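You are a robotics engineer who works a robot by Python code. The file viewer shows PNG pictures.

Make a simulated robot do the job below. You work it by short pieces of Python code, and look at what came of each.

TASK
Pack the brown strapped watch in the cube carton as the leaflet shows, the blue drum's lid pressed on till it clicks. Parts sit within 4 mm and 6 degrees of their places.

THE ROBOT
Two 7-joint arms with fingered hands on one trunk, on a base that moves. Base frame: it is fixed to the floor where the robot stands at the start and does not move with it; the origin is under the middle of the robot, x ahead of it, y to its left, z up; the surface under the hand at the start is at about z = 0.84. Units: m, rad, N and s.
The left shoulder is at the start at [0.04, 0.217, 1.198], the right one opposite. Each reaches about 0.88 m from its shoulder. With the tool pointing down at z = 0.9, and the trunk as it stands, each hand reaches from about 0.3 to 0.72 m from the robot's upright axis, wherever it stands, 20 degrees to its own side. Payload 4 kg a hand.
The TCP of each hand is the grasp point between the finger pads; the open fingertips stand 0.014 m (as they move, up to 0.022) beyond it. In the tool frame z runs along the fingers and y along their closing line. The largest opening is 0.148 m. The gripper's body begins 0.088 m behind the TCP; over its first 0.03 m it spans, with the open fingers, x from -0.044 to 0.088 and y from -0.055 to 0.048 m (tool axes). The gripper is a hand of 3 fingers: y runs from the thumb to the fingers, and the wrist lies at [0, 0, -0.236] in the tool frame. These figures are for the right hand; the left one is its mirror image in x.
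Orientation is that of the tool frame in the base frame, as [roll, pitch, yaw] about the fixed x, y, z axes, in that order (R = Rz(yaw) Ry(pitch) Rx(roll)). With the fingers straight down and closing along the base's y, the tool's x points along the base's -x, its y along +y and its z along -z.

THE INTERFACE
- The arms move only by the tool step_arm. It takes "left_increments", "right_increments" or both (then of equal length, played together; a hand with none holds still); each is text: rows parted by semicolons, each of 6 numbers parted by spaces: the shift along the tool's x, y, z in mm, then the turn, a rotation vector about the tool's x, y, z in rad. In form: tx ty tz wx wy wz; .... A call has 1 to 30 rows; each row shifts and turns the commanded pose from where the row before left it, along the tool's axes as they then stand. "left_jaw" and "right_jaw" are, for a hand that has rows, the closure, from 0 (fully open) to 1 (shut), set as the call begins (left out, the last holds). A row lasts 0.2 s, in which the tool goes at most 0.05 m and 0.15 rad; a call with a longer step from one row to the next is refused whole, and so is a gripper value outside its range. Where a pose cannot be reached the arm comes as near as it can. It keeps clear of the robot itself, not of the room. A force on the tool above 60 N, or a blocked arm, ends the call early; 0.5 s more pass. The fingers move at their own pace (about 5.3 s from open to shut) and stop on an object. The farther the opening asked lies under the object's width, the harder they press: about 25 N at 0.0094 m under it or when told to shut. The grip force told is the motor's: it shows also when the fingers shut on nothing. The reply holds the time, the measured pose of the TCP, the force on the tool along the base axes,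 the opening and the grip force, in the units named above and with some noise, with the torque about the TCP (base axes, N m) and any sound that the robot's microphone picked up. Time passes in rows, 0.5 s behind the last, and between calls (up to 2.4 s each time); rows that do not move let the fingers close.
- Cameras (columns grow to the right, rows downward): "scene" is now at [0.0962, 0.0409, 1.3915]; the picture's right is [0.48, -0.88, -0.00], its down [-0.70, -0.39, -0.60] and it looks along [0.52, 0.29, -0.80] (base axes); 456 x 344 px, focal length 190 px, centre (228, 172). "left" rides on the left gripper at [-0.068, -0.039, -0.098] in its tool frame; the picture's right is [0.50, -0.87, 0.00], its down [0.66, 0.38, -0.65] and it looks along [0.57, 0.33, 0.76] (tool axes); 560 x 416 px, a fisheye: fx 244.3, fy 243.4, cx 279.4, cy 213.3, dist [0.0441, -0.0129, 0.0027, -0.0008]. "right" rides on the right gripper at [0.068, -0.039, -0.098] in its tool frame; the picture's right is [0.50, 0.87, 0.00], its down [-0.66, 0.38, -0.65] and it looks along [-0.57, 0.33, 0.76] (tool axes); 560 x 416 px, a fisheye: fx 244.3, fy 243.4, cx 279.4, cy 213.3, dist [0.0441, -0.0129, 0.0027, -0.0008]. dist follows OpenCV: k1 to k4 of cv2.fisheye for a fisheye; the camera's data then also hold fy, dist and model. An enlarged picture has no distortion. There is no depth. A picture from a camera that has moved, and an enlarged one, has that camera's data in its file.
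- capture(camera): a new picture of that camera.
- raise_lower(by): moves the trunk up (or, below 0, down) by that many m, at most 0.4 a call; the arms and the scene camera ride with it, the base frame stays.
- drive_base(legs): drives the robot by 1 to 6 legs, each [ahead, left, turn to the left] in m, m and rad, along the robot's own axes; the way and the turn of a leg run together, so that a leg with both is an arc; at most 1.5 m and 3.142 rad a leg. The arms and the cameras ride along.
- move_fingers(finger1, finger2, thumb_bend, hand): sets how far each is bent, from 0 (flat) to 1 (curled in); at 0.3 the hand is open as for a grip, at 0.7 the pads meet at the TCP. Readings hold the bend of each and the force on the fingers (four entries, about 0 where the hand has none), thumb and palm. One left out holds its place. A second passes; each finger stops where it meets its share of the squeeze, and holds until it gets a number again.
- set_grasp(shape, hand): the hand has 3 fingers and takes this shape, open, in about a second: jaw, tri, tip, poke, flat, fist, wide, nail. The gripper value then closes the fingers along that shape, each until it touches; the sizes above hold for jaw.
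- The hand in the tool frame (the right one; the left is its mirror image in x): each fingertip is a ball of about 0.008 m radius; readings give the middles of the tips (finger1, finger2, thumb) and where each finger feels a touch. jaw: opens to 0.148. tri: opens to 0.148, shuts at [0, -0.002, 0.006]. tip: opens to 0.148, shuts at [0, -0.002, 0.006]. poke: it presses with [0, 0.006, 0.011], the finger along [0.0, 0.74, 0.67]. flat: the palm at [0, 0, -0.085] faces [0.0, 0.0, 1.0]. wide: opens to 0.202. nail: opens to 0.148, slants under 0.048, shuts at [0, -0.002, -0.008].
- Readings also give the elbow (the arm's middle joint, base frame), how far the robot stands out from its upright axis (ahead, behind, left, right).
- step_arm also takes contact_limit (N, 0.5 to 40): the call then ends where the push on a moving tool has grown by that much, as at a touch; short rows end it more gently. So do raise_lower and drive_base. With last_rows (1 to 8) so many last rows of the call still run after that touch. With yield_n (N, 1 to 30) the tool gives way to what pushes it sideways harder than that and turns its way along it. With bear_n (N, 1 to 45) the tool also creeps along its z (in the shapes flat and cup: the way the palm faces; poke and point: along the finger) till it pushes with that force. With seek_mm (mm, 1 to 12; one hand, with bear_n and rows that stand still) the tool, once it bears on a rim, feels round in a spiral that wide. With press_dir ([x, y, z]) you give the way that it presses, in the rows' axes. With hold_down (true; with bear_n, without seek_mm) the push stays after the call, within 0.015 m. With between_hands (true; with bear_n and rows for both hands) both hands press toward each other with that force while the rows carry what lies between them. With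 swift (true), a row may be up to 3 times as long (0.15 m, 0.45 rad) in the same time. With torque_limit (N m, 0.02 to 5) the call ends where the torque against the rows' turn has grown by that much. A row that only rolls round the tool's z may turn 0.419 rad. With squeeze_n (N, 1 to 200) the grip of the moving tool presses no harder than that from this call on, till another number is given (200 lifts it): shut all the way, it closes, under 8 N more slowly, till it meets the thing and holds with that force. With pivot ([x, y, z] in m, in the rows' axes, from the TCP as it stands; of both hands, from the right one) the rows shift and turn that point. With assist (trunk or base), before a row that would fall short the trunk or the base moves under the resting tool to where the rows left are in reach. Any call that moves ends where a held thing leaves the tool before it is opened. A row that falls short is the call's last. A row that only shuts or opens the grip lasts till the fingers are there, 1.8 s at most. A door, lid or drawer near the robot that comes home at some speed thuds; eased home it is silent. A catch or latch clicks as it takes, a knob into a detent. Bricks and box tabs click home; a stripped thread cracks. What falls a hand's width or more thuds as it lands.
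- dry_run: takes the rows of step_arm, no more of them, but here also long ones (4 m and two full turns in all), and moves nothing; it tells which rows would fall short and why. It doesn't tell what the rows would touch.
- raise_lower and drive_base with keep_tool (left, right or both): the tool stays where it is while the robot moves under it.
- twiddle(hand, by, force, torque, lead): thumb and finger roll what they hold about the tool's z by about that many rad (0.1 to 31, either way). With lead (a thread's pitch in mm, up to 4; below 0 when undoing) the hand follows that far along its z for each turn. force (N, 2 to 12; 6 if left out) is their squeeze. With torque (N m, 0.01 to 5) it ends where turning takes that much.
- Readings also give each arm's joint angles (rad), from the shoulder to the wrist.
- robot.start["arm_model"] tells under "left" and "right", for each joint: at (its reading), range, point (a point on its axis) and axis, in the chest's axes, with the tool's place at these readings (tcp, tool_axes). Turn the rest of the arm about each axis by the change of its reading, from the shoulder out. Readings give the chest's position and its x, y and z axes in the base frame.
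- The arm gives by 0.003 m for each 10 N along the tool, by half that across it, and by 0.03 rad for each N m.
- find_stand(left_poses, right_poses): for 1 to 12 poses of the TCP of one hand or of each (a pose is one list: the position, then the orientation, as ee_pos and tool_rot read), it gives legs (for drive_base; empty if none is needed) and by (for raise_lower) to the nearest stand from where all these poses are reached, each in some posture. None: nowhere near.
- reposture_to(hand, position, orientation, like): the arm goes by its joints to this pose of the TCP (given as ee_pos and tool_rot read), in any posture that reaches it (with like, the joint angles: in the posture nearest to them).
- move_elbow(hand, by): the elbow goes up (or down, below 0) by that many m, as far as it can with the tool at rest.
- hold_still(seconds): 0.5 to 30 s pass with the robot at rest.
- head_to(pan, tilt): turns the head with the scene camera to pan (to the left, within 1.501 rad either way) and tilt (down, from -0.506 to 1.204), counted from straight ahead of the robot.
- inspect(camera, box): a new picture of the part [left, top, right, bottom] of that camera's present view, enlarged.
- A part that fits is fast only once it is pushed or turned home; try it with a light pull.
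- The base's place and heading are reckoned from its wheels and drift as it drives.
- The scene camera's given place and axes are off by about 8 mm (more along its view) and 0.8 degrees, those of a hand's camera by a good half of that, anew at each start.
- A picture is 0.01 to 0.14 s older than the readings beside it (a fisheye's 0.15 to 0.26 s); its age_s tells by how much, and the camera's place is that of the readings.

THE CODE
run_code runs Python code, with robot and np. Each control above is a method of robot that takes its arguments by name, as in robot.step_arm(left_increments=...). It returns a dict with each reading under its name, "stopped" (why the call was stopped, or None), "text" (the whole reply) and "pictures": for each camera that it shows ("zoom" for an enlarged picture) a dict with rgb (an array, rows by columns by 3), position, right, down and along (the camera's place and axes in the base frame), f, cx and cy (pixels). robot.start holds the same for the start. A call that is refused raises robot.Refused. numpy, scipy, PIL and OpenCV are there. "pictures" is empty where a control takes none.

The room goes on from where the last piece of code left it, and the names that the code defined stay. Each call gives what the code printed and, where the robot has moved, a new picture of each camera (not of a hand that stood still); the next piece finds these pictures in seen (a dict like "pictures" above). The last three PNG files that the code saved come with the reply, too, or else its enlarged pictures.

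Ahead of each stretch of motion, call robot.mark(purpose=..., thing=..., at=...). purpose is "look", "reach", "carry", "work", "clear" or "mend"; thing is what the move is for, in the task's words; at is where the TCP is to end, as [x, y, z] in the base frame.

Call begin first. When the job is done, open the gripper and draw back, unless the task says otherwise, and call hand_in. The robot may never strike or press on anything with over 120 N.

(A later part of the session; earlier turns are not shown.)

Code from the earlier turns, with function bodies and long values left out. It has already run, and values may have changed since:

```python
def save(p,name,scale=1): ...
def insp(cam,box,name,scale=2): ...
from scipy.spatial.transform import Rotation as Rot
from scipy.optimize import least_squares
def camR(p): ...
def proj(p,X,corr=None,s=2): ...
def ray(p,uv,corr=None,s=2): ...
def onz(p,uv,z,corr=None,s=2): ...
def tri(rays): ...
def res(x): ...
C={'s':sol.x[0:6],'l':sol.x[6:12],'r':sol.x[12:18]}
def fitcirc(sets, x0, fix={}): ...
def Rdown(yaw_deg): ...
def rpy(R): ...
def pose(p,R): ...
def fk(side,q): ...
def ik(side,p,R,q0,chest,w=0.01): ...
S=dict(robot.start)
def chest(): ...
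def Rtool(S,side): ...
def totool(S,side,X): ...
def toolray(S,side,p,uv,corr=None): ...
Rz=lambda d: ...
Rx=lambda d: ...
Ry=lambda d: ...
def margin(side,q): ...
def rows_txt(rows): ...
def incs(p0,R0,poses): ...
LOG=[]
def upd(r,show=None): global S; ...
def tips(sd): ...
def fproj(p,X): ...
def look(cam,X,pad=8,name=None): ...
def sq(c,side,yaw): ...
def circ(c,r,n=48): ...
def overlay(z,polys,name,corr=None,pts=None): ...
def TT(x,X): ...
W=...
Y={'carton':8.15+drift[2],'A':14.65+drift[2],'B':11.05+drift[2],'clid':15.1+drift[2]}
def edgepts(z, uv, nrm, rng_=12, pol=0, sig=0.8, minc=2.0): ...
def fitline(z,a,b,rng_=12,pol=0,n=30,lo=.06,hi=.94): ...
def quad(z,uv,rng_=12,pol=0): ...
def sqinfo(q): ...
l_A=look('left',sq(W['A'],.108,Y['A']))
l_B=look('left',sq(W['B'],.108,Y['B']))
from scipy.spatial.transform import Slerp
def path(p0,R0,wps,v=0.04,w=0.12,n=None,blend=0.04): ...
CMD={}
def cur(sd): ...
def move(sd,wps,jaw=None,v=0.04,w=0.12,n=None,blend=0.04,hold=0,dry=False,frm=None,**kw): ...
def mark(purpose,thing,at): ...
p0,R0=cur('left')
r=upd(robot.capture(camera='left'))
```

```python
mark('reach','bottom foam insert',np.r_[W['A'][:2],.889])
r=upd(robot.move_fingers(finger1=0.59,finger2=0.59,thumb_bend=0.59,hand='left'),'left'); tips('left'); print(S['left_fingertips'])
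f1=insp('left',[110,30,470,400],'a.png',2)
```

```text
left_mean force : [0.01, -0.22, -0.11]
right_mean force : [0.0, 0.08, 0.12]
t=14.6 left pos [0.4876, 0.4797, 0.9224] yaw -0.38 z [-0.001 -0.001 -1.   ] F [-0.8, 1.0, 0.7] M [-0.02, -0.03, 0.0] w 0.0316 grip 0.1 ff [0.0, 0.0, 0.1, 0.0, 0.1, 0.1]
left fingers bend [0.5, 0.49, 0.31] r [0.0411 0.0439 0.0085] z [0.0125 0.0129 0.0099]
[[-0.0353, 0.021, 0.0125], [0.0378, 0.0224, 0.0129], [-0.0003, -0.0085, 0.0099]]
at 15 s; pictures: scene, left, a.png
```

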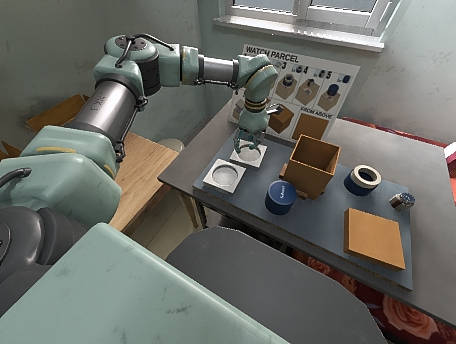

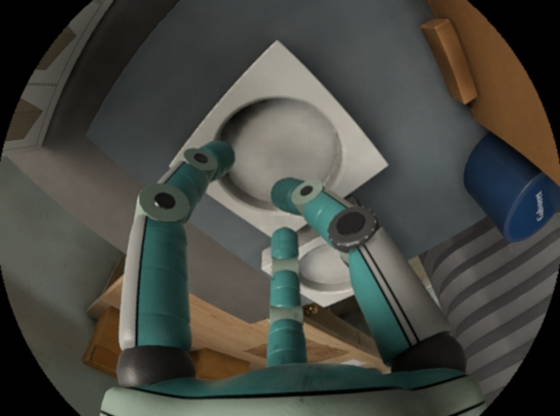

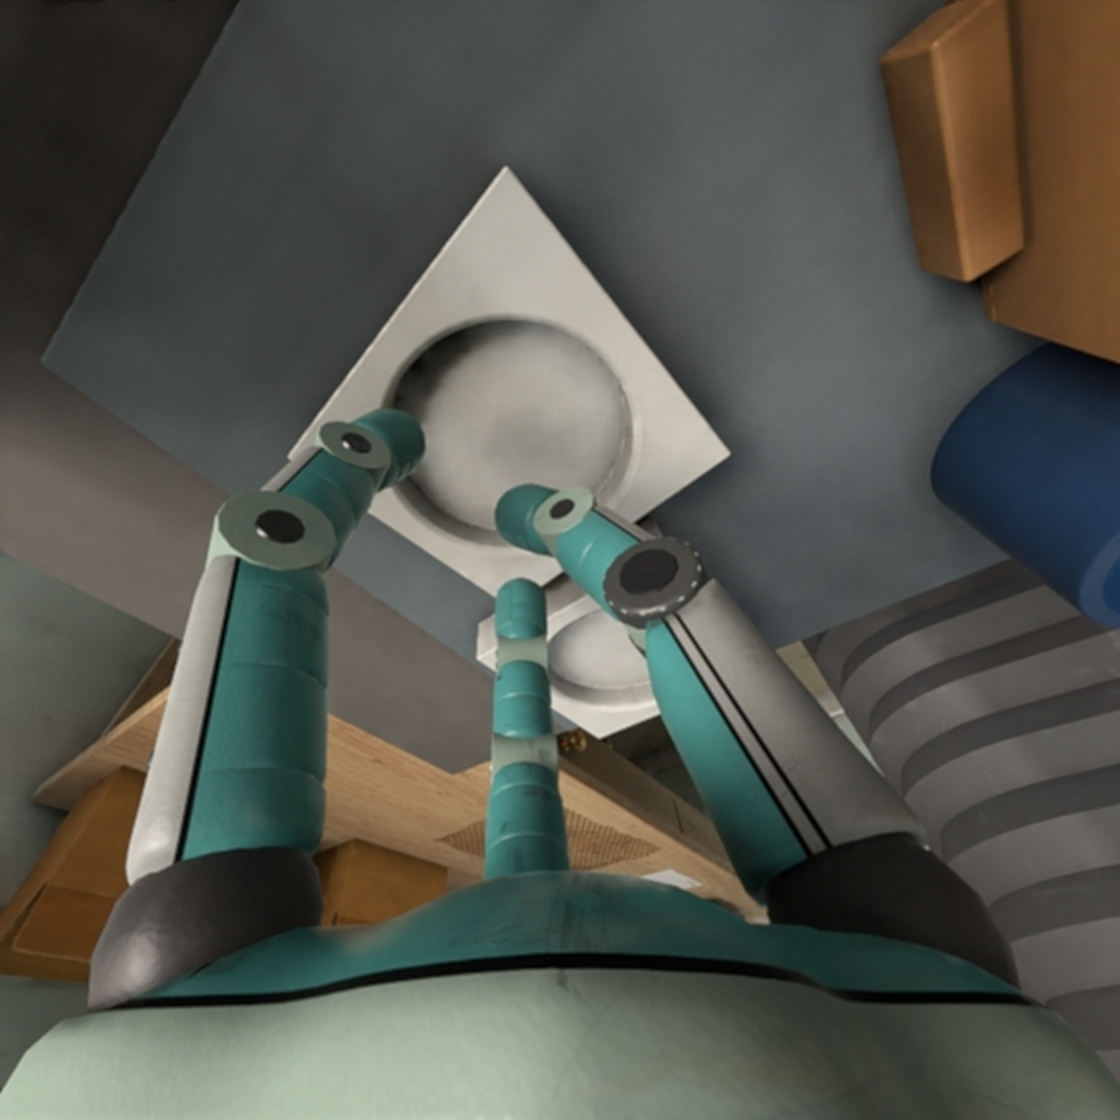

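```python
r=upd(robot.hold_still(seconds=0.5),'left'); tips('left'); print(S['left_fingertips'])
def caps(z,sd,which,uvs,ws=(.0105,.0088)):
    # radial / z of joint caps seen by own camera
    sg=-1 if sd=='left' else 1
    er=np.array([0,-1,0.]) if which=='t' else np.array([sg*.866,.5,0]); n=np.array([sg,0,0.]) if which=='t' else np.array([sg*.5,-.866,0])
    out=[]
    for uv,w_ in zip(uvs,ws):
        c_,d=toolray(S,sd,z,uv); X=c_+d*(w_-c_@n)/(d@n); out.append([X@er,X[2]])
    return np.array(out)
print(caps(f1,'left','f',[(280,526),(354,442)]),caps(f1,'left','t',[(648,570),(562,507)]))
```

```text
left_mean force : [-0.08, -0.21, 0.19]
right_mean force : [0.1, 0.24, 0.41]
t=15.1 left pos [0.4876, 0.4797, 0.9223] yaw -0.38 z [-0.001 -0.001 -1.   ] F [-0.3, 0.1, -0.1] M [-0.04, 0.04, 0.03] w 0.0356 grip 0.1 ff [0.1, 0.0, 0.0, 0.1, 0.1, 0.0]
left fingers bend [0.56, 0.54, 0.65] r [0.0321 0.0366 0.0258] z [0.0077 0.0101 0.0112]
[[-0.0281, 0.0156, 0.0077], [0.032, 0.0177, 0.0101], [-0.0003, -0.0258, 0.0112]]
[[ 0.0471 -0.0381]
 [ 0.0434 -0.0025]] [[ 0.0355 -0.0428]
 [ 0.0216 -0.0129]]
at 15 s; pictures: scene, left
```

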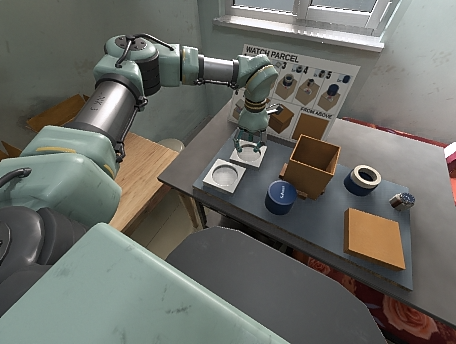

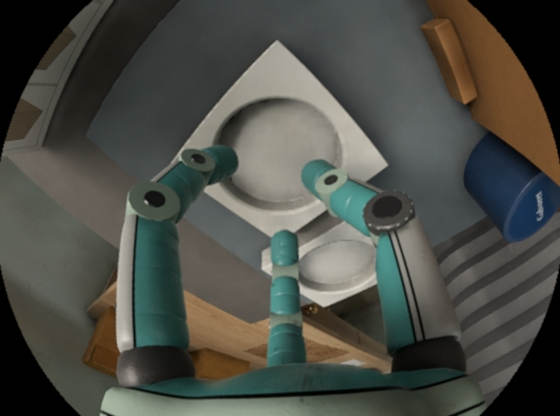

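```python
z=look('left',sq(W['A'],.108,Y['A'])); cs,pts=quad(z,proj(z,sq(W['A'],.1088,Y['A']),C['l']),25); z['cs']=cs; l_A2=z
for zz in (.8805,.882): print(sqinfo(np.array([onz(z,u,zz,C['l']) for u in cs])))
print(sqinfo(np.array([tri([ray(l_A,l_A['cs'][i],C['l']),ray(z,cs[i],C['l'])]) for i in range(4)])))
overlay(z,[sq(W['A'],.1088,Y['A'])],'a.png',C['l'],np.r_[cs,np.concatenate(pts)])
f1=insp('left',[110,30,470,400],'b.png',2)
```

```text
(array([0.4886, 0.4774, 0.8805]), array([0.1081, 0.1077, 0.1078, 0.1082]), array([15.1326, 14.8688, 14.8705, 14.7257]))
(array([0.4893, 0.477 , 0.882 ]), array([0.1069, 0.1066, 0.1066, 0.1071]), array([15.1326, 14.8688, 14.8705, 14.7257]))
(array([0.4856, 0.4777, 0.9205]), array([0.1114, 0.2163, 0.2113, 0.1116]), array([14.2401, 13.9006, 15.4279, 14.2495]))
at 15 s; pictures: a.png, b.png
```

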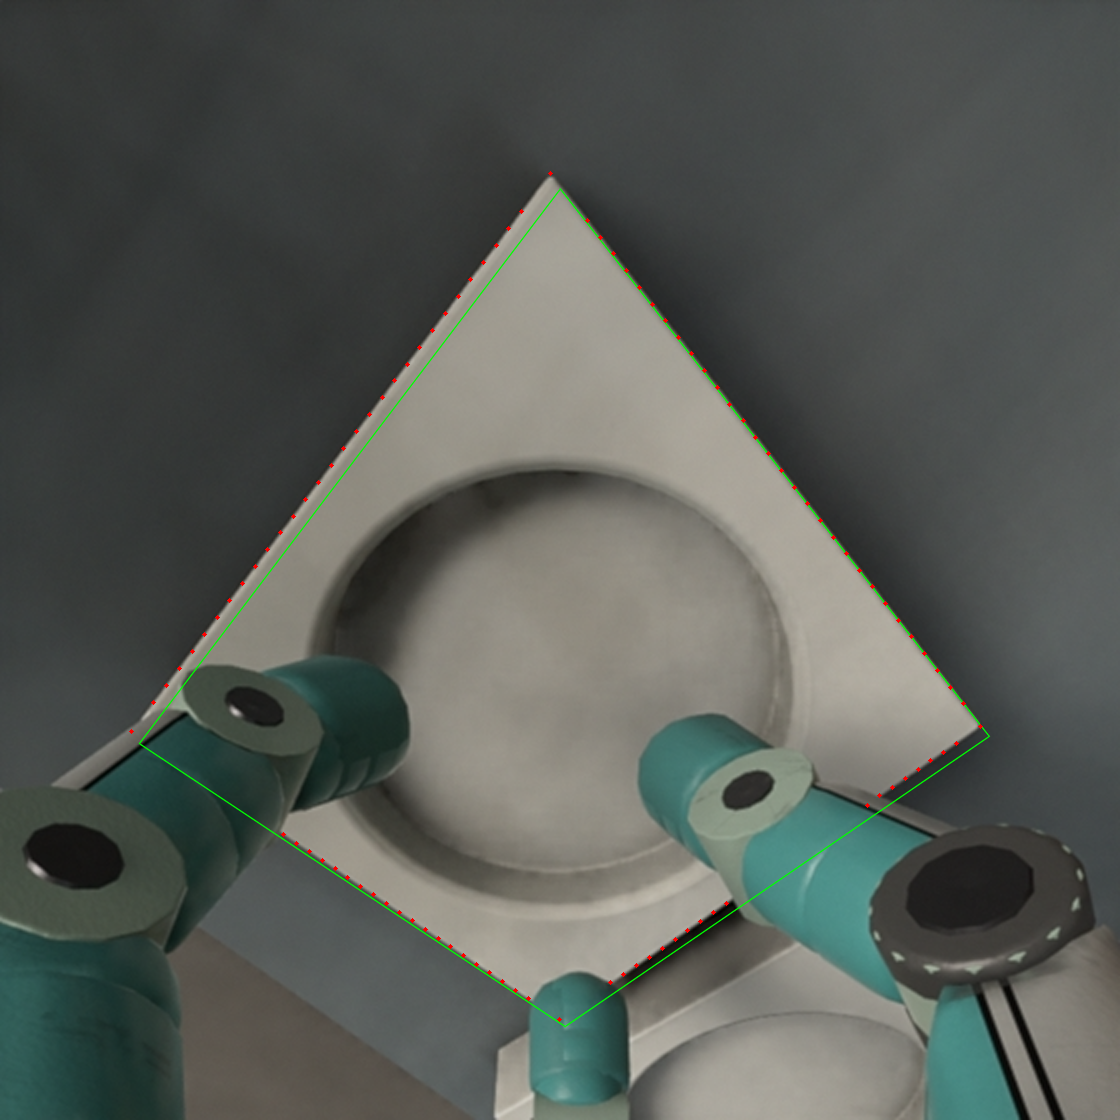

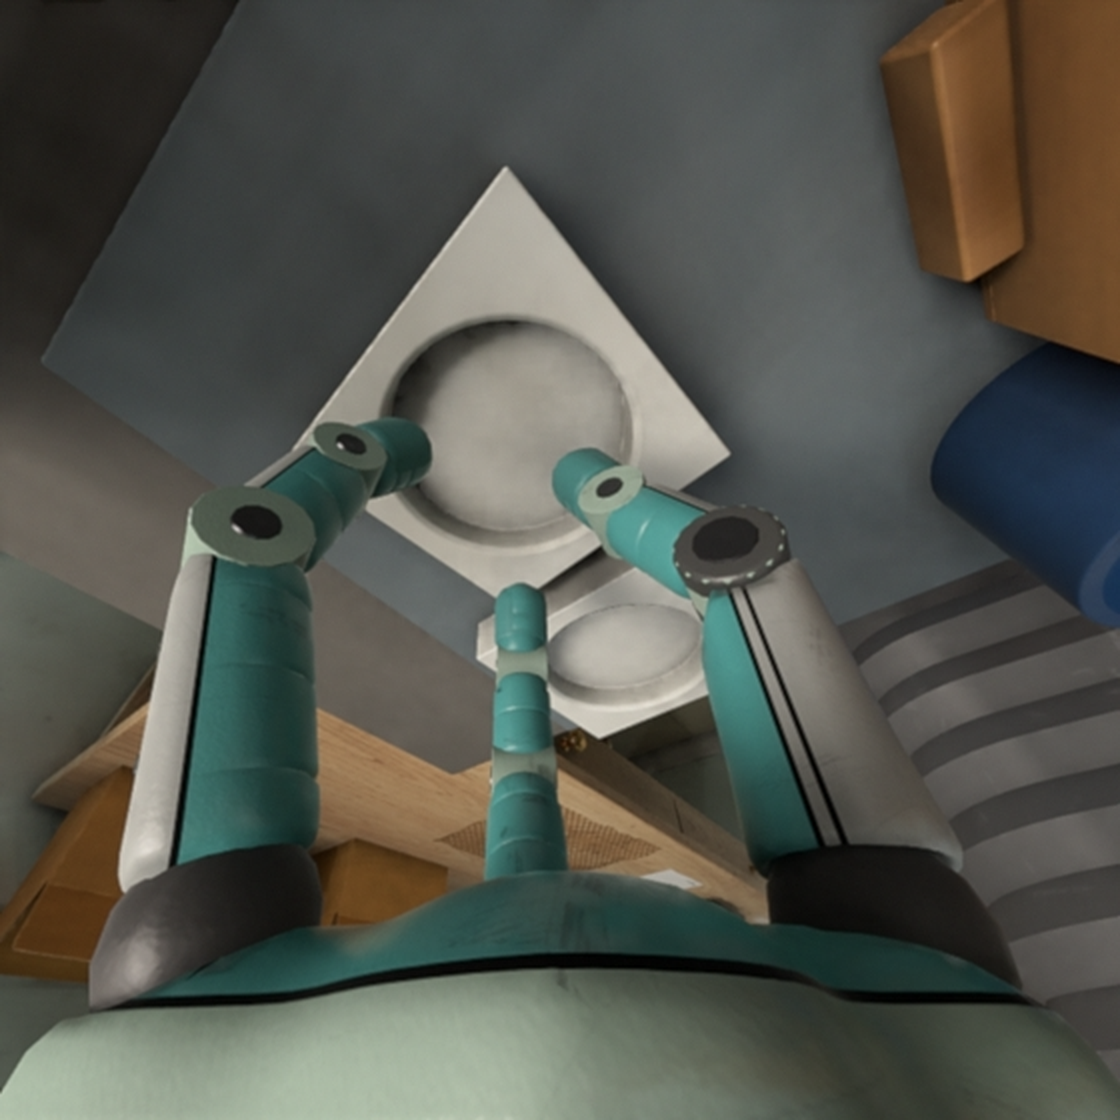

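```python
print(caps(f1,'left','f',[(256,522),(350,444)]),caps(f1,'left','t',[(725,538),(609,487)]))
r=upd(robot.move_fingers(finger1=0.05,finger2=0.05,thumb_bend=0.16,hand='left'),'left'); tips('left'); print(S['left_fingertips'])
f1=insp('left',[110,30,470,400],'b.png',2)
```

```text
[[ 0.0504 -0.0392]
 [ 0.0439 -0.0039]] [[ 0.0482 -0.0422]
 [ 0.033  -0.0134]]
left_mean force : [0.06, -0.09, 0.02]
right_mean force : [-0.09, -0.06, 0.07]
t=16.5 left pos [0.4876, 0.4797, 0.9223] yaw -0.38 z [-0.001 -0.001 -1.   ] F [-0.1, 0.8, -0.7] M [0.03, -0.02, 0.01] w 0.1452 grip 0.1 ff [0.1, 0.0, 0.0, 0.0, 0.1, 0.1]
left fingers bend [0.17, 0.15, 0.31] r [0.0967 0.099  0.0886] z [-0.004  -0.0057  0.0017]
[[-0.0835, 0.0488, -0.004], [0.086, 0.0491, -0.0057], [-0.0005, -0.0886, 0.0017]]
at 16 s; pictures: scene, left, b.png
```

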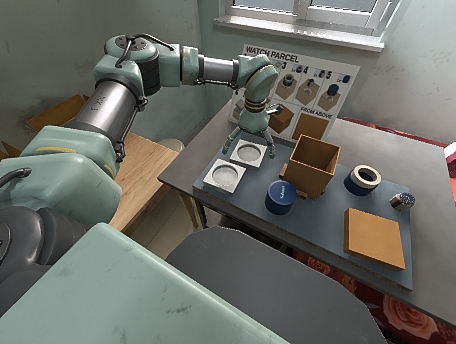

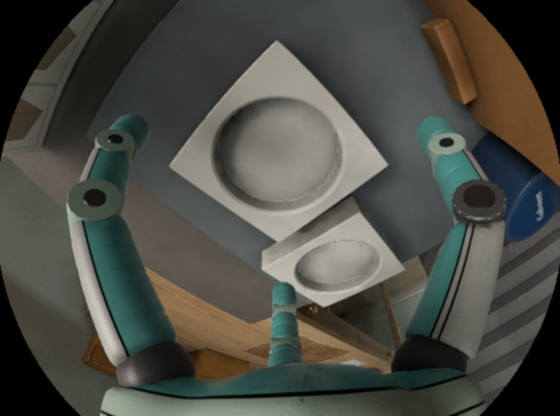

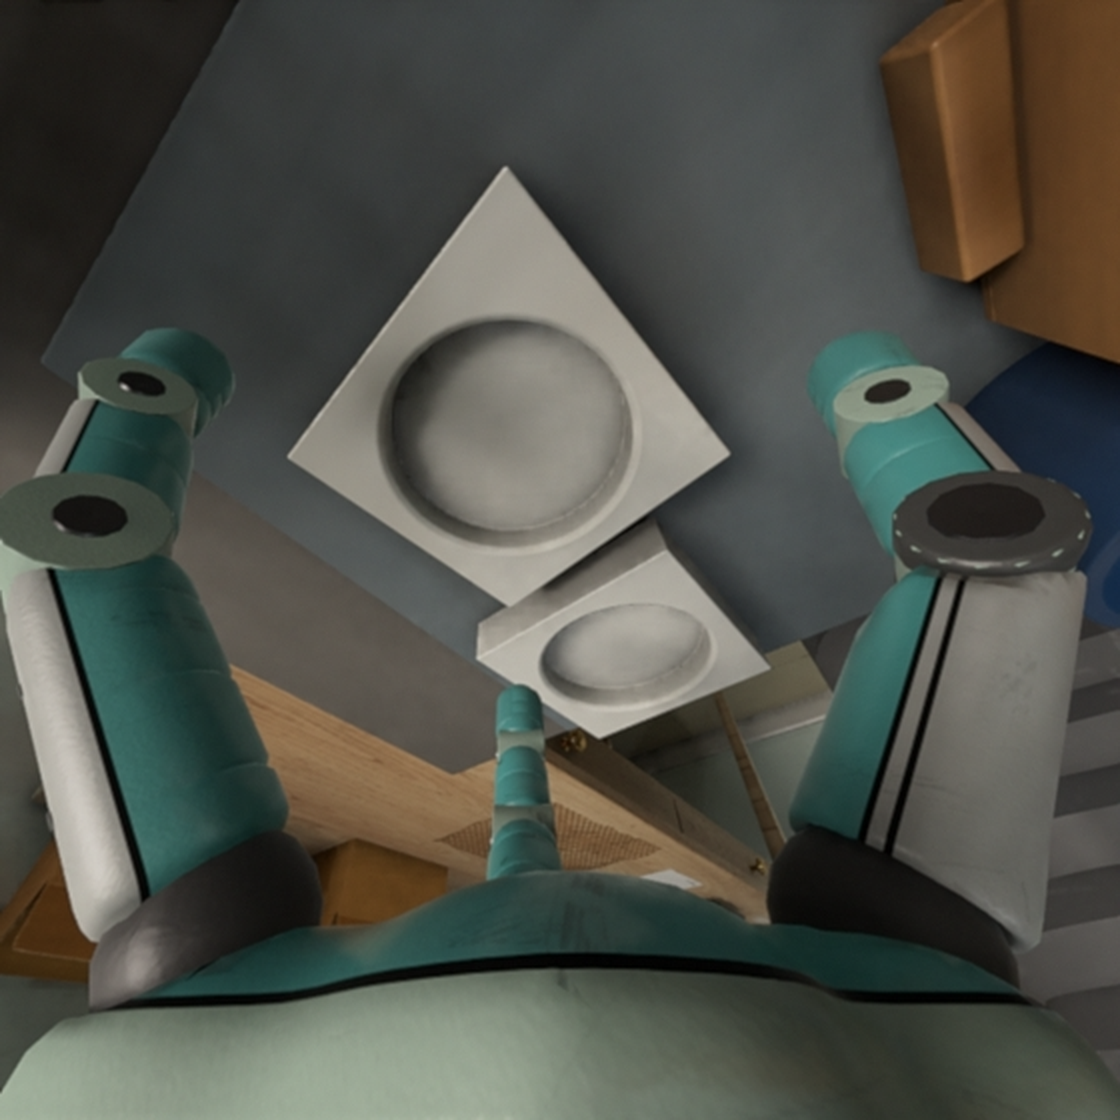

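```python
W['A'][:2]=[.4886,.4774]
J=lambda w_: 1-w_/0.148
mark('mend','bottom foam insert',np.r_[W['A'][:2],.91])
r=upd(robot.set_grasp(shape='jaw',hand='left'),'left'); tips('left')
mark('reach','bottom foam insert',np.r_[W['A'][:2],.889])
r=move('left',[(np.r_[W['A'][:2],0.91],Rdown(Y['A']-15))],jaw=J(0.036),n=16,hold=2); tips('left')
f1=insp('left',[110,30,470,400],'b.png',2)
```

```text
t=17.4 left pos [0.4876, 0.4797, 0.9223] yaw -0.38 z [-0.001 -0.001 -1.   ] F [0.4, 0.4, -0.8] M [0.01, 0.0, 0.0] w 0.1474 grip 0.0 ff [0.0, 0.0, 0.0, 0.0, 0.0, 0.0]
left jaw bend [0.29, 0.29, 0.17] r [0.0835 0.0827 0.0825] z [0.0047 0.0061 0.0057]
left_mean force : [-0.31, -0.11, -0.55]
right_mean force : [-0.12, 0.14, 0.0]
left joints allow a turn about the tool's z of : [1.745, -4.712]
t=23.1 left pos [0.487, 0.4755, 0.912] yaw 0.15 z [-0.003 -0.002 -1.   ] F [-0.1, -0.5, -0.8] M [0.0, -0.03, -0.03] w 0.0358 grip 0.1 ff [0.1, 0.0, 0.0, 0.0, 0.0, 0.0]
left jaw bend [0.61, 0.61, 0.6] r [0.0259 0.0259 0.0263] z [0.006  0.0055 0.0057]
at 23 s; pictures: scene, left, b.png
```

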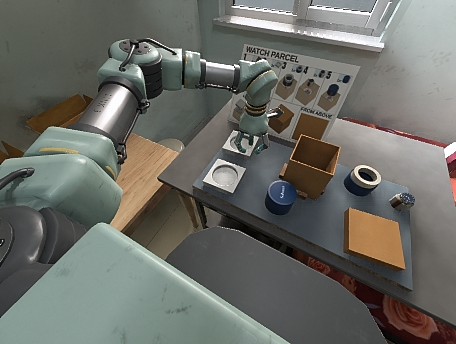

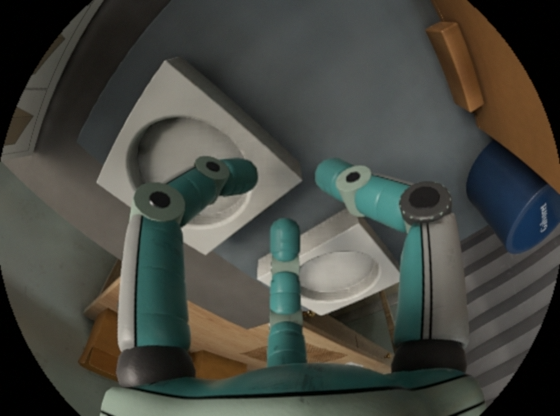

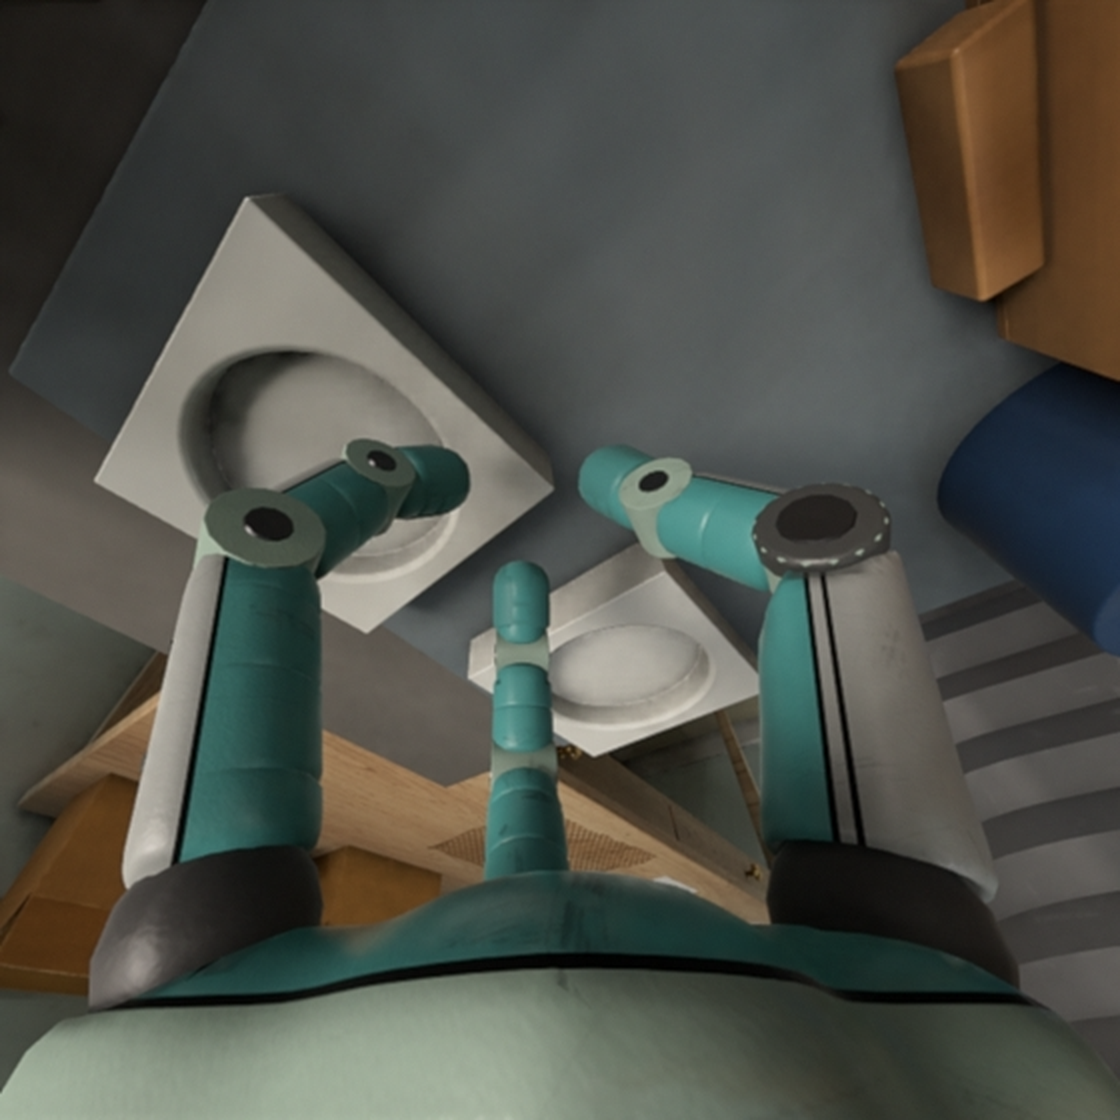

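```python
print(LOG[-1]); print(LOG[-2])
z=insp('scene',[195,100,305,200],'a.png',2)
for zz in (.8805,):
    print(sqinfo(np.array([onz(f1,u,zz,C['l']) for u in [(366,633),(553,489),(245,197),(94,481)]])))
print(caps(f1,'left','f',[(269,523),(381,461)]),caps(f1,'left','t',[(816,518),(654,481)]))
```

```text
clock: 23.1
left_ee_pos: [0.487, 0.4755, 0.912]
left_tool_rot: [-3.14, -0.003, -3.139]
left_contact_force: [-0.1, -0.5, -0.8]
left_mean force: [-0.31, -0.11, -0.55]
left_moment: [0.0, -0.03, -0.03]
left_width: 0.0358
left_grip_force: 0.1
left_shape: jaw
left_bend: [0.61, 0.61, 0.6]
left_finger forces: [0.1, 0.0, 0.0, 0.0, 0.0, 0.0]
left_fingertips: [[-0.0225, 0.0129, 0.006], [0.0224, 0.013, 0.0055], [0.0007, -0.0263, 0.0057]]
left_joint angles: [1.634, 0.581, -1.833, 1.503, -1.981, 1.607, -1.29]
left_elbow: [0.2674, 0.6406, 1.2106]
right_ee_pos: [0.3835, 0.0035, 1.1417]
right_tool_rot: [3.14, -0.005, -3.138]
right_contact_force: [0.6, -0.2, -0.1]
right_mean force: [-0.12, 0.14, 0.0]
right_moment: [0.0, 0.01, -0.03]
right_width: 0.1477
right_grip_force: 0.1
right_shape: jaw
right_bend: [0.3, 0.3, 0.3]
right_finger forces: [0.0, 0.0, 0.0, 0.1, 0.1, 0.0]
right_fingertips: [[0.071, 0.0412, 0.006], [-0.0711, 0.0413, 0.0061], [-0.0003, -0.082, 0.0058]]
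right_joint angles: [1.976, 0.935, -1.454, 2.07, -1.983, 2.313, 2.075]
right_elbow: [0.2933, -0.2503, 1.2978]
left joints allow a turn about the tool's z of: [1.745, -4.712]
trunk travel left (down, up): [-0.369, 0.137]
robot x, y, heading: [-0.0369, 0.1998, 0.149]
stands out: [0.645, 0.276, 0.468, 0.56]
chest position: [-0.0291, 0.1991, 1.1973]
chest axes: [[0.9889, 0.1482, -0.0046], [-0.1482, 0.989, 0.0004], [0.0046, 0.0003, 1.0]]
head pan, tilt: [0.504, 0.925]
clock: 17.4
left_ee_pos: [0.4876, 0.4797, 0.9223]
left_tool_rot: [-3.141, -0.001, 3.135]
left_contact_force: [0.4, 0.4, -0.8]
left_moment: [0.01, 0.0, 0.0]
left_width: 0.1474
left_grip_force: 0.0
left_shape: jaw
left_bend: [0.29, 0.29, 0.17]
left_finger forces: [0.0, 0.0, 0.0, 0.0, 0.0, 0.0]
left_fingertips: [[-0.0728, 0.0409, 0.0047], [0.0722, 0.0403, 0.0061], [-0.0004, -0.0825, 0.0057]]
left_joint angles: [1.655, 0.59, -1.833, 1.51, -1.974, 1.623, -1.311]
left_elbow: [0.2619, 0.642, 1.2192]
right_ee_pos: [0.3835, 0.0035, 1.1417]
right_tool_rot: [3.14, -0.005, -3.138]
right_contact_force: [0.6, 0.4, -0.2]
right_moment: [0.0, 0.0, 0.01]
right_width: 0.1477
right_grip_force: 0.1
right_shape: jaw
right_bend: [0.3, 0.3, 0.3]
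right_finger forces: [0.0, 0.1, 0.1, 0.0, 0.0, 0.1]
right_fingertips: [[0.071, 0.0412, 0.006], [-0.0711, 0.0413, 0.0061], [-0.0003, -0.082, 0.0058]]
right_joint angles: [1.976, 0.935, -1.454, 2.07, -1.983, 2.313, 2.075]
right_elbow: [0.2933, -0.2503, 1.2978]
trunk travel left (down, up): [-0.369, 0.137]
robot x, y, heading: [-0.0369, 0.1998, 0.149]
stands out: [0.646, 0.276, 0.471, 0.56]
chest position: [-0.0291, 0.1991, 1.1973]
chest axes: [[0.9889, 0.1482, -0.0045], [-0.1482, 0.989, 0.0004], [0.0045, 0.0003, 1.0]]
head pan, tilt: [0.504, 0.925]
(array([0.5151, 0.5297, 0.8805]), array([0.1082, 0.1072, 0.1075, 0.1075]), array([13.9366, 13.7439, 13.792 , 13.3926]))
[[ 0.0501 -0.0386]
 [ 0.0379 -0.0053]] [[ 0.0597 -0.0438]
 [ 0.0411 -0.0164]]
at 23 s; pictures: a.png
```

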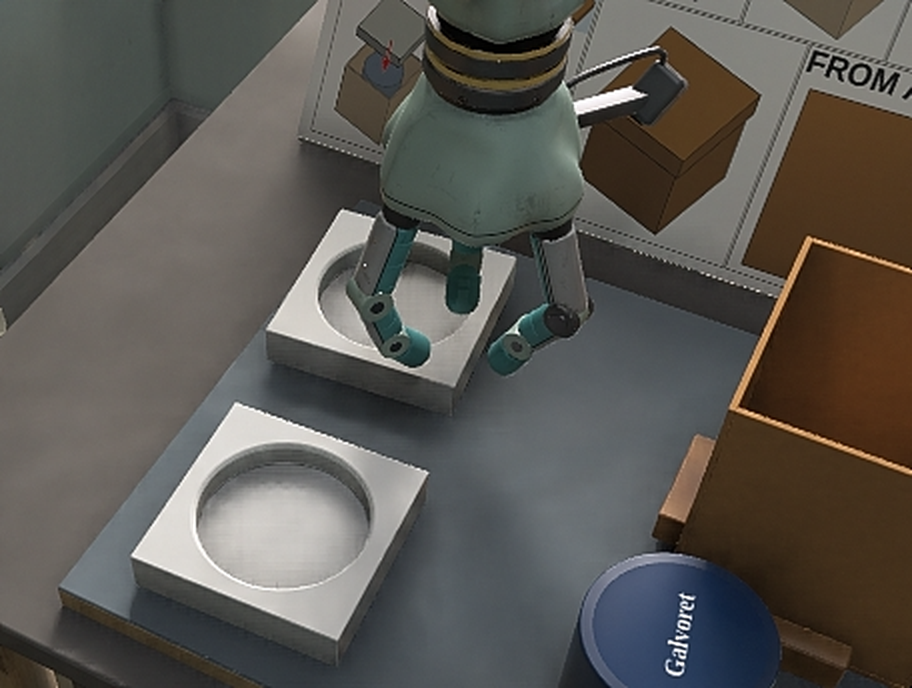

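```python
W['A']=np.array([.5151,.5297,.8805]);Y['A']=13.7
RA=Rdown(Y['A']-45)@Rx(-7.5); cA=np.array([0,-.0233,.0104])
tgt=np.r_[W['A'][:2],0.915]-RA@cA
mark('mend','bottom foam insert',tgt)
r=upd(robot.set_grasp(shape='flat',hand='left'),'left'); tips('left')
r=move('left',[(tgt,RA)],v=0.02,w=0.1); tips('left'); print(tgt,S['left_fingertips'])
mark('reach','bottom foam insert',tgt-[0,0,.04])
r=upd(robot.move_fingers(thumb_bend=0.5,hand='left'),'left'); tips('left'); print(S['left_fingertips'])
f1=insp('left',[110,30,470,400],'b.png',2)
```

```text
t=24.1 left pos [0.487, 0.4755, 0.9121] yaw 0.15 z [-0.003 -0.002 -1.   ] F [0.1, -0.1, 0.3] M [0.01, 0.0, 0.0] w 0.1419 grip 0.2 ff [0.0, 0.0, 0.1, 0.0, 0.0, 0.0]
left flat bend [0.6, 0.6, 0.79] r [0.019  0.0189 0.0298] z [ 0.0148  0.0149 -0.0069]
left joints allow a turn about the tool's z of : [1.047, -5.411]
t=26.1 left pos [0.5251, 0.5509, 0.9284] yaw -31.29 z [ 0.074  0.113 -0.991] F [-0.1, 0.0, 0.0] M [-0.01, -0.02, 0.01] w 0.0003 grip 0.1 ff [0.1, 0.0, 0.1, 0.0, 0.0, 0.0]
left flat bend [0.6, 0.61, 0.79] r [0.0189 0.0169 0.0325] z [ 0.0148  0.0145 -0.011 ]
[0.5264 0.5483 0.9284] [[-0.0133, 0.0134, 0.0148], [0.0147, 0.0084, 0.0145], [-0.0001, 0.0325, -0.011]]
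left_mean force : [0.08, -0.1, -0.11]
right_mean force : [-0.04, -0.06, -0.17]
t=27.5 left pos [0.5252, 0.5507, 0.9284] yaw -31.17 z [ 0.075  0.116 -0.99 ] F [-0.5, 0.4, -0.7] M [0.0, -0.02, 0.01] w 0.0096 grip 0.0 ff [0.1, 0.0, 0.0, 0.0, 0.0, 0.0]
left fingers bend [0.6, 0.61, 0.31] r [0.0189 0.0169 0.0065] z [0.0148 0.0145 0.0083]
[[-0.0133, 0.0134, 0.0148], [0.0147, 0.0084, 0.0145], [0.0002, -0.0065, 0.0083]]
at 27 s; pictures: scene, left, b.png
```

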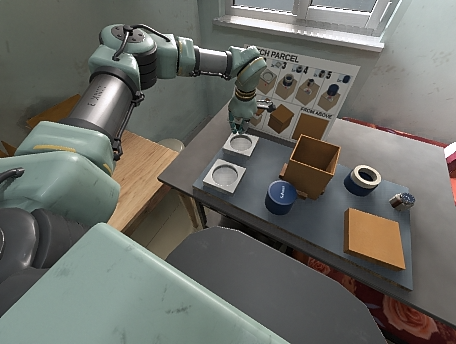

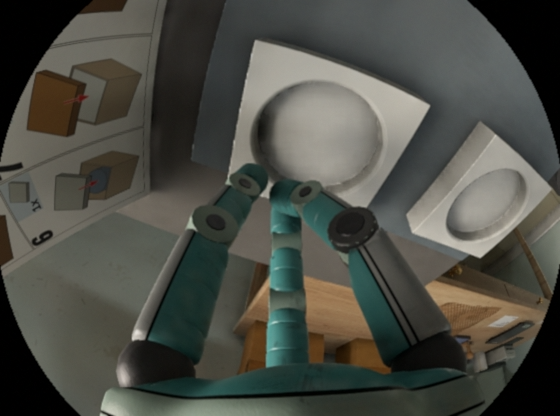

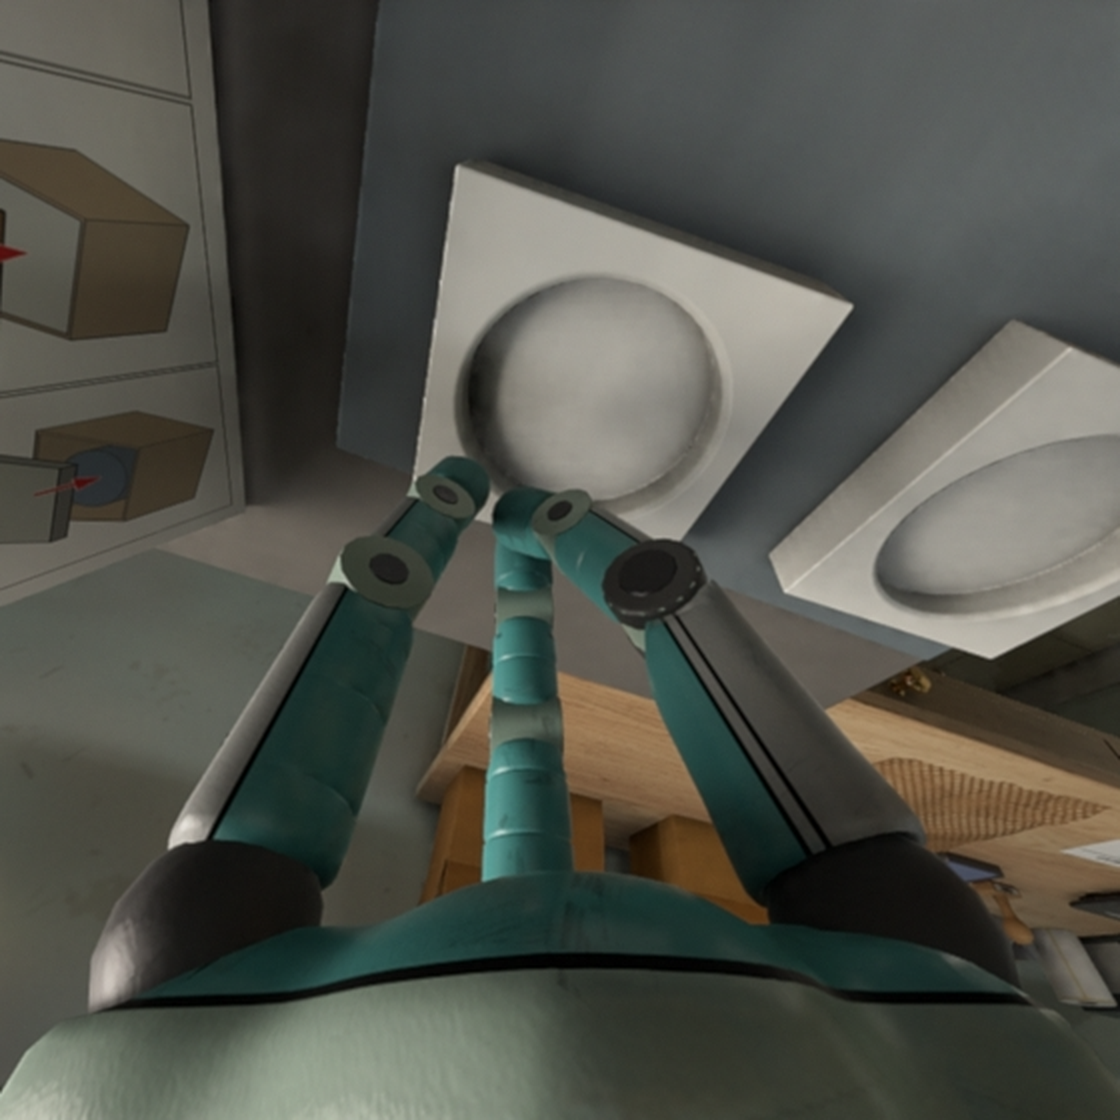

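```python
import re, json
def getcmd(sd,N=10):
    rg_=np.random.default_rng(1); A=[];B=[]; T=np.array(S[sd+'_fingertips'])
    for i in range(N):
        d=rg_.normal(size=3); d*=0.25/np.linalg.norm(d)
        if i%2: d=-dprev*0.93
        dprev=d
        t=robot.dry_run(**{sd+'_increments':rows_txt([np.r_[d*1000,0,0,0]])})['text']
        m=re.search(sd+r' fingertips at the last pose[^\[]*(\[\[.*?\]\])',t)
        if m: A.append(T[:2]+d);B.append(np.array(json.loads(m.group(1)))[:2])
    A=np.concatenate(A);B=np.concatenate(B)
    R=Rot.align_vectors(B-B.mean(0),A-A.mean(0))[0].as_matrix(); p=B.mean(0)-R@A.mean(0)
    e=np.abs(A@R.T+p-B).max(); pm,Rm=cur(sd)
    print('cmd',sd,p,'fit',round(e,4),'meas-cmd',pm-p,Rot.from_matrix(Rm@R.T).as_rotvec())
    return p,R
pc=getcmd('left')
z=look('left',sq(W['A'],.108,Y['A'])); cs,pts=quad(z,proj(z,sq(W['A'],.108,Y['A']),C['l']),25); z['cs']=cs; l_A3=z
print(sqinfo(np.array([onz(z,u,.8805,C['l']) for u in cs])))
overlay(z,[sq(W['A'],.108,Y['A'])],'a.png',C['l'],np.r_[cs,np.concatenate(pts)])
```

```text
cmd left [0.5257 0.5483 0.9285] fit 0.0006 meas-cmd [-0.0005  0.0024 -0.0001] [ 0.0019 -0.0024  0.0006]
(array([0.5127, 0.5299, 0.8805]), array([0.0989, 0.1076, 0.1127, 0.1089]), array([13.897 , 13.7226, 13.6196, 21.0045]))
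at 27 s; pictures: scene, a.png
```

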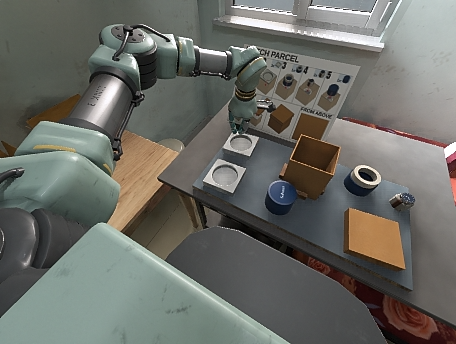

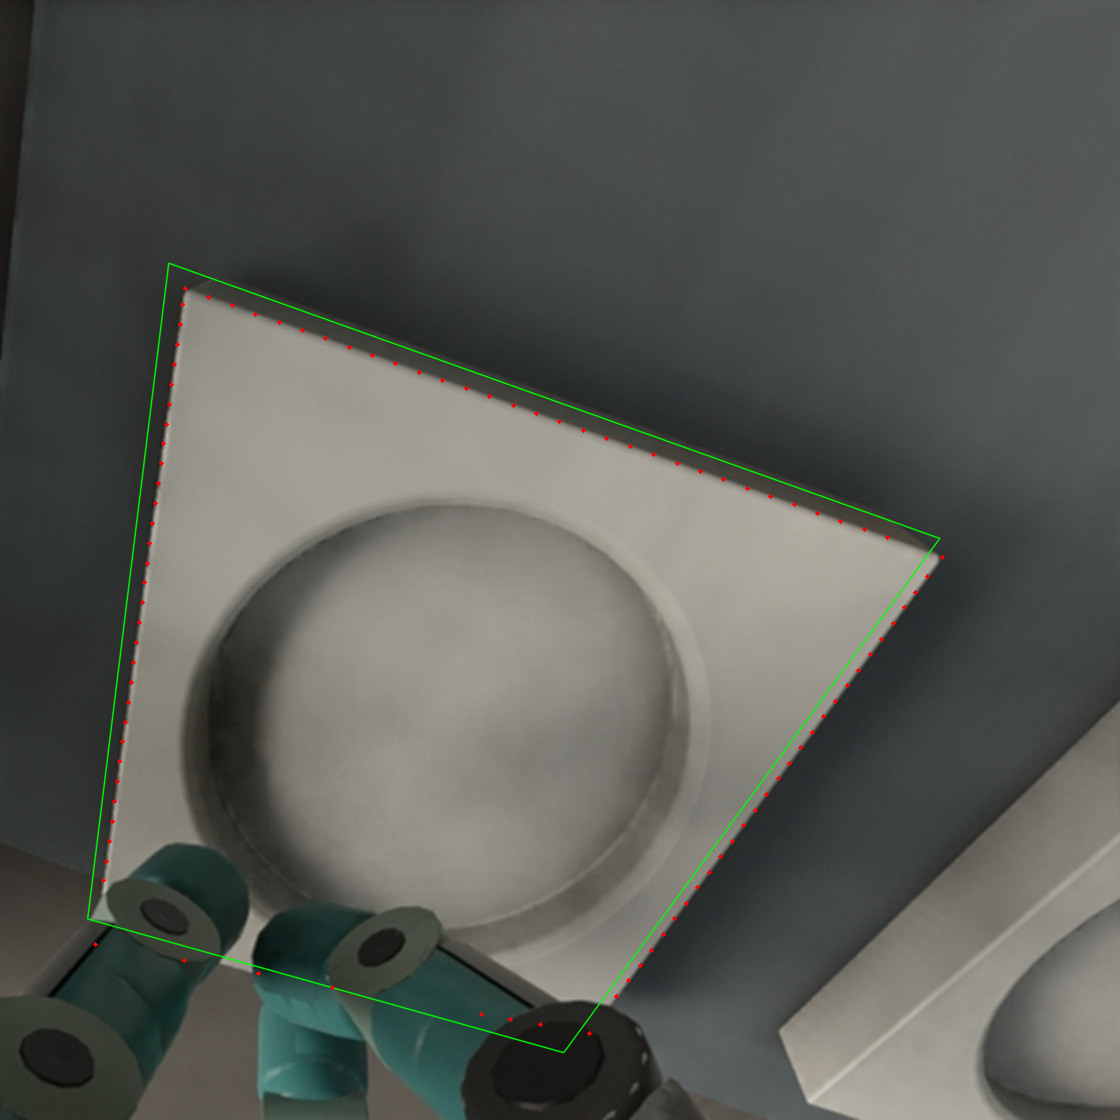

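```python
def withpose(z,p,R,sd):
    # copy of picture z (taken at the present pose) re-posed to tool pose p,R
    pm,Rm=cur(sd); q=dict(z); T=R@Rm.T
    q['position']=np.array(p)+T@(z['position']-pm)
    for k in ('right','down','along'): q[k]=T@z[k]
    return q
f_t=withpose(f1,[0,0,0],np.eye(3),'left')
f_23=withpose(f1,[0.487,0.4755,0.912],Rot.from_euler('xyz',[-3.14,-0.003,-3.139]).as_matrix(),'left')
tipobs=[(f_t,[-0.0225,0.0129,0.006],[(470,480),(445,450),(458,503)]),(f_t,[0.0007,-0.0263,0.0057],[(579,478),(603,448),(592,505)]),(f_t,[0.0224,0.013,0.0055],[(521,560),(493,590),(550,590)]),(f_t,[-0.0133,0.0134,0.0148],[(490,480),(462,456)])]
sqobs=[('A0',l_A,l_A['cs']),('A0',l_A2,l_A2['cs']),('B',l_B,l_B['cs']),('A1',f_23,[(366,633),(553,489),(245,197),(94,481)]),('A1',l_A3,[None,l_A3['cs'][1],l_A3['cs'][2],None]),('B',f1,[(990,660),None,(1072,346),(783,593)])]
def res(x):
    c_=x[:6]; side,zz,rho=x[6:9]; ps={'A0':x[9:12],'A1':x[12:15],'B':x[15:18]}; o=[]
    for k,z,cs in sqobs:
        X=sq([ps[k][0],ps[k][1],zz],side,ps[k][2])
        for Xi,u in zip(X,cs):
            if u is None: continue
            cc,d=ray(z,u,c_); o+=list(np.cross(d,Xi-cc)/0.0004)
    for z,T,uvs in tipobs:
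        for u in uvs:
            cc,d=ray(z,u,c_); o.append((np.linalg.norm(np.cross(d,T-cc))-rho)/0.0007)
    o+=list(c_[:3]/.004)+list(c_[3:]/.008)
    return np.array(o)
s=least_squares(res,np.r_[np.zeros(6),.108,.88,.008,.487,.477,15,.514,.53,13.7,.353,.486,11.4]); print(s.x,np.sqrt(np.mean(s.fun**2))); print(s.fun[-17:].round(1))
print(np.sqrt(np.diag(np.linalg.inv(s.jac.T@s.jac))))
```

```text
[-0.0049  0.0036  0.0006  0.012  -0.0047 -0.004   0.1104  0.8779  0.0085  0.4873  0.484  14.9954  0.5149  0.537  13.7239  0.3529  0.4927 11.316 ] 0.6516732692379041
[-0.8 -1.1 -0.8 -0.2  0.7 -0.8 -0.9  1.4  1.1  0.5  0.9 -1.2  0.9  0.2  1.5 -0.6 -0.5]
[0.0004 0.0005 0.0008 0.0019 0.0029 0.0024 0.0005 0.0012 0.0002 0.0006 0.0005 0.22   0.0005 0.0007 0.2542 0.0011 0.0009 0.2184]
at 27 s; pictures: none, as the robot has not moved
```

```python
C['l']=s.x[:6].copy(); W['A']=np.array([.5149,.537,.878]); W['B']=np.array([.3529,.4927,.878]); Y['B']=11.3
def path(p0,R0,wps,v=0.04,w=0.12,n=None,blend=0.04,out=4):
    Ps=[np.array(p0,float)]+[np.array(p,float) for p,_ in wps]; Rs=[R0]+[R for _,R in wps]
    seg=[max(np.linalg.norm(Ps[i+1]-Ps[i])/v,Rot.from_matrix(Rs[i].T@Rs[i+1]).magnitude()/w,1e-3) for i in range(len(wps))]
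    T=np.r_[0,np.cumsum(seg)]; sl=Slerp(T,Rot.from_matrix(np.array(Rs))); Ps=np.array(Ps)
    lin=lambda t: np.array([np.interp(t,T,Ps[:,k]) for k in range(3)])
    def at(t):
        for i in range(1,len(T)-1):
            b=min(blend/v,seg[i-1]/2,seg[i]/2)
            if abs(t-T[i])<b:
                u=(t-T[i]+b)/(2*b); return (1-u)**2*lin(T[i]-b)+2*u*(1-u)*Ps[i]+u*u*lin(T[i]+b)
        return lin(t)
    wts=lambda n: np.array([min(1,(i+1)/2.6,((n-i)/(out+1))**1.7) for i in range(n)])
    if n is None:
        n=1
        while wts(n).sum()<T[-1]: n+=1
    wt=wts(n); ts=np.minimum(np.cumsum(wt)/wt.sum()*T[-1],T[-1]); ts[-1]=T[-1]
    return [(at(t),sl(t).as_matrix()) for t in ts]
def move(sd,wps,jaw=None,v=0.04,w=0.12,n=None,blend=0.04,out=4,hold=0,dry=False,**kw):
    if CMD.get(sd) is None: CMD[sd]=getcmd(sd)
    p0,R0=CMD[sd]; ps=path(p0,R0,wps,v,w,n,blend,out); rows=incs(p0,R0,ps)+[np.zeros(6)]*hold
    a={sd+'_increments':rows_txt(rows)}
    if dry: print(len(rows),robot.dry_run(**a)['text']); return ps
    if jaw is not None: a[sd+'_jaw']=float(jaw)
    r=upd(robot.step_arm(**a,**kw),sd); print('   rows',len(rows),'meas-target',np.array(S[sd+'_ee_pos'])-ps[-1][0])
    CMD[sd]=None if (r.get('stopped') or 'bear_n' in kw or 'yield_n' in kw) else ps[-1]; return r
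CMD={'left':pc}
cA=np.array([-.0044,-.0174,.011]); RA=Rdown(Y['A']-45)@Rx(-7.5)
t1=np.r_[W['A'][:2],0.897]-RA@cA; t2=np.r_[W['A'][:2],0.871]-RA@cA
mark('reach','bottom foam insert',t2)
r=move('left',[(t1,RA),(t2,RA)],v=0.005,blend=.006,out=8,contact_limit=3); tips('left'); print(S['left_fingertips'])
f1=insp('left',[110,30,470,400],'b.png',2)
```

```text
STOPPED: stopped in row 14 (left hand): the force on the tool changed by as much as was asked; the commanded pose now lies on the row's line, as far along as the tool got
left_touch : [None, [0.0203, 0.0055, 0.0225], None]
left joints allow a turn about the tool's z of : [1.047, -5.411]
stopped in row 14 (left hand) : the force on the tool changed by as much as was asked; the commanded pose now lies on the row's line, as far along as the tool got
t=30.7 left pos [0.5203, 0.5532, 0.8885] yaw -31.32 z [ 0.065  0.109 -0.992] F [-1.1, -0.3, 1.5] M [0.0, 0.0, 0.0] w 0.041 grip 0.6 ff [0.1, 1.3, 0.0, 0.0, 0.0, 0.1]
   rows 16 meas-target [0.0009 0.0004 0.0043]
left fingers bend [0.6, 0.61, 0.43] r [0.0189 0.0169 0.0415] z [0.0148 0.0145 0.0052]
[[-0.0133, 0.0134, 0.0148], [0.0147, 0.0084, 0.0145], [-0.0002, -0.0415, 0.0052]]
at 31 s; pictures: scene, left, b.png
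```

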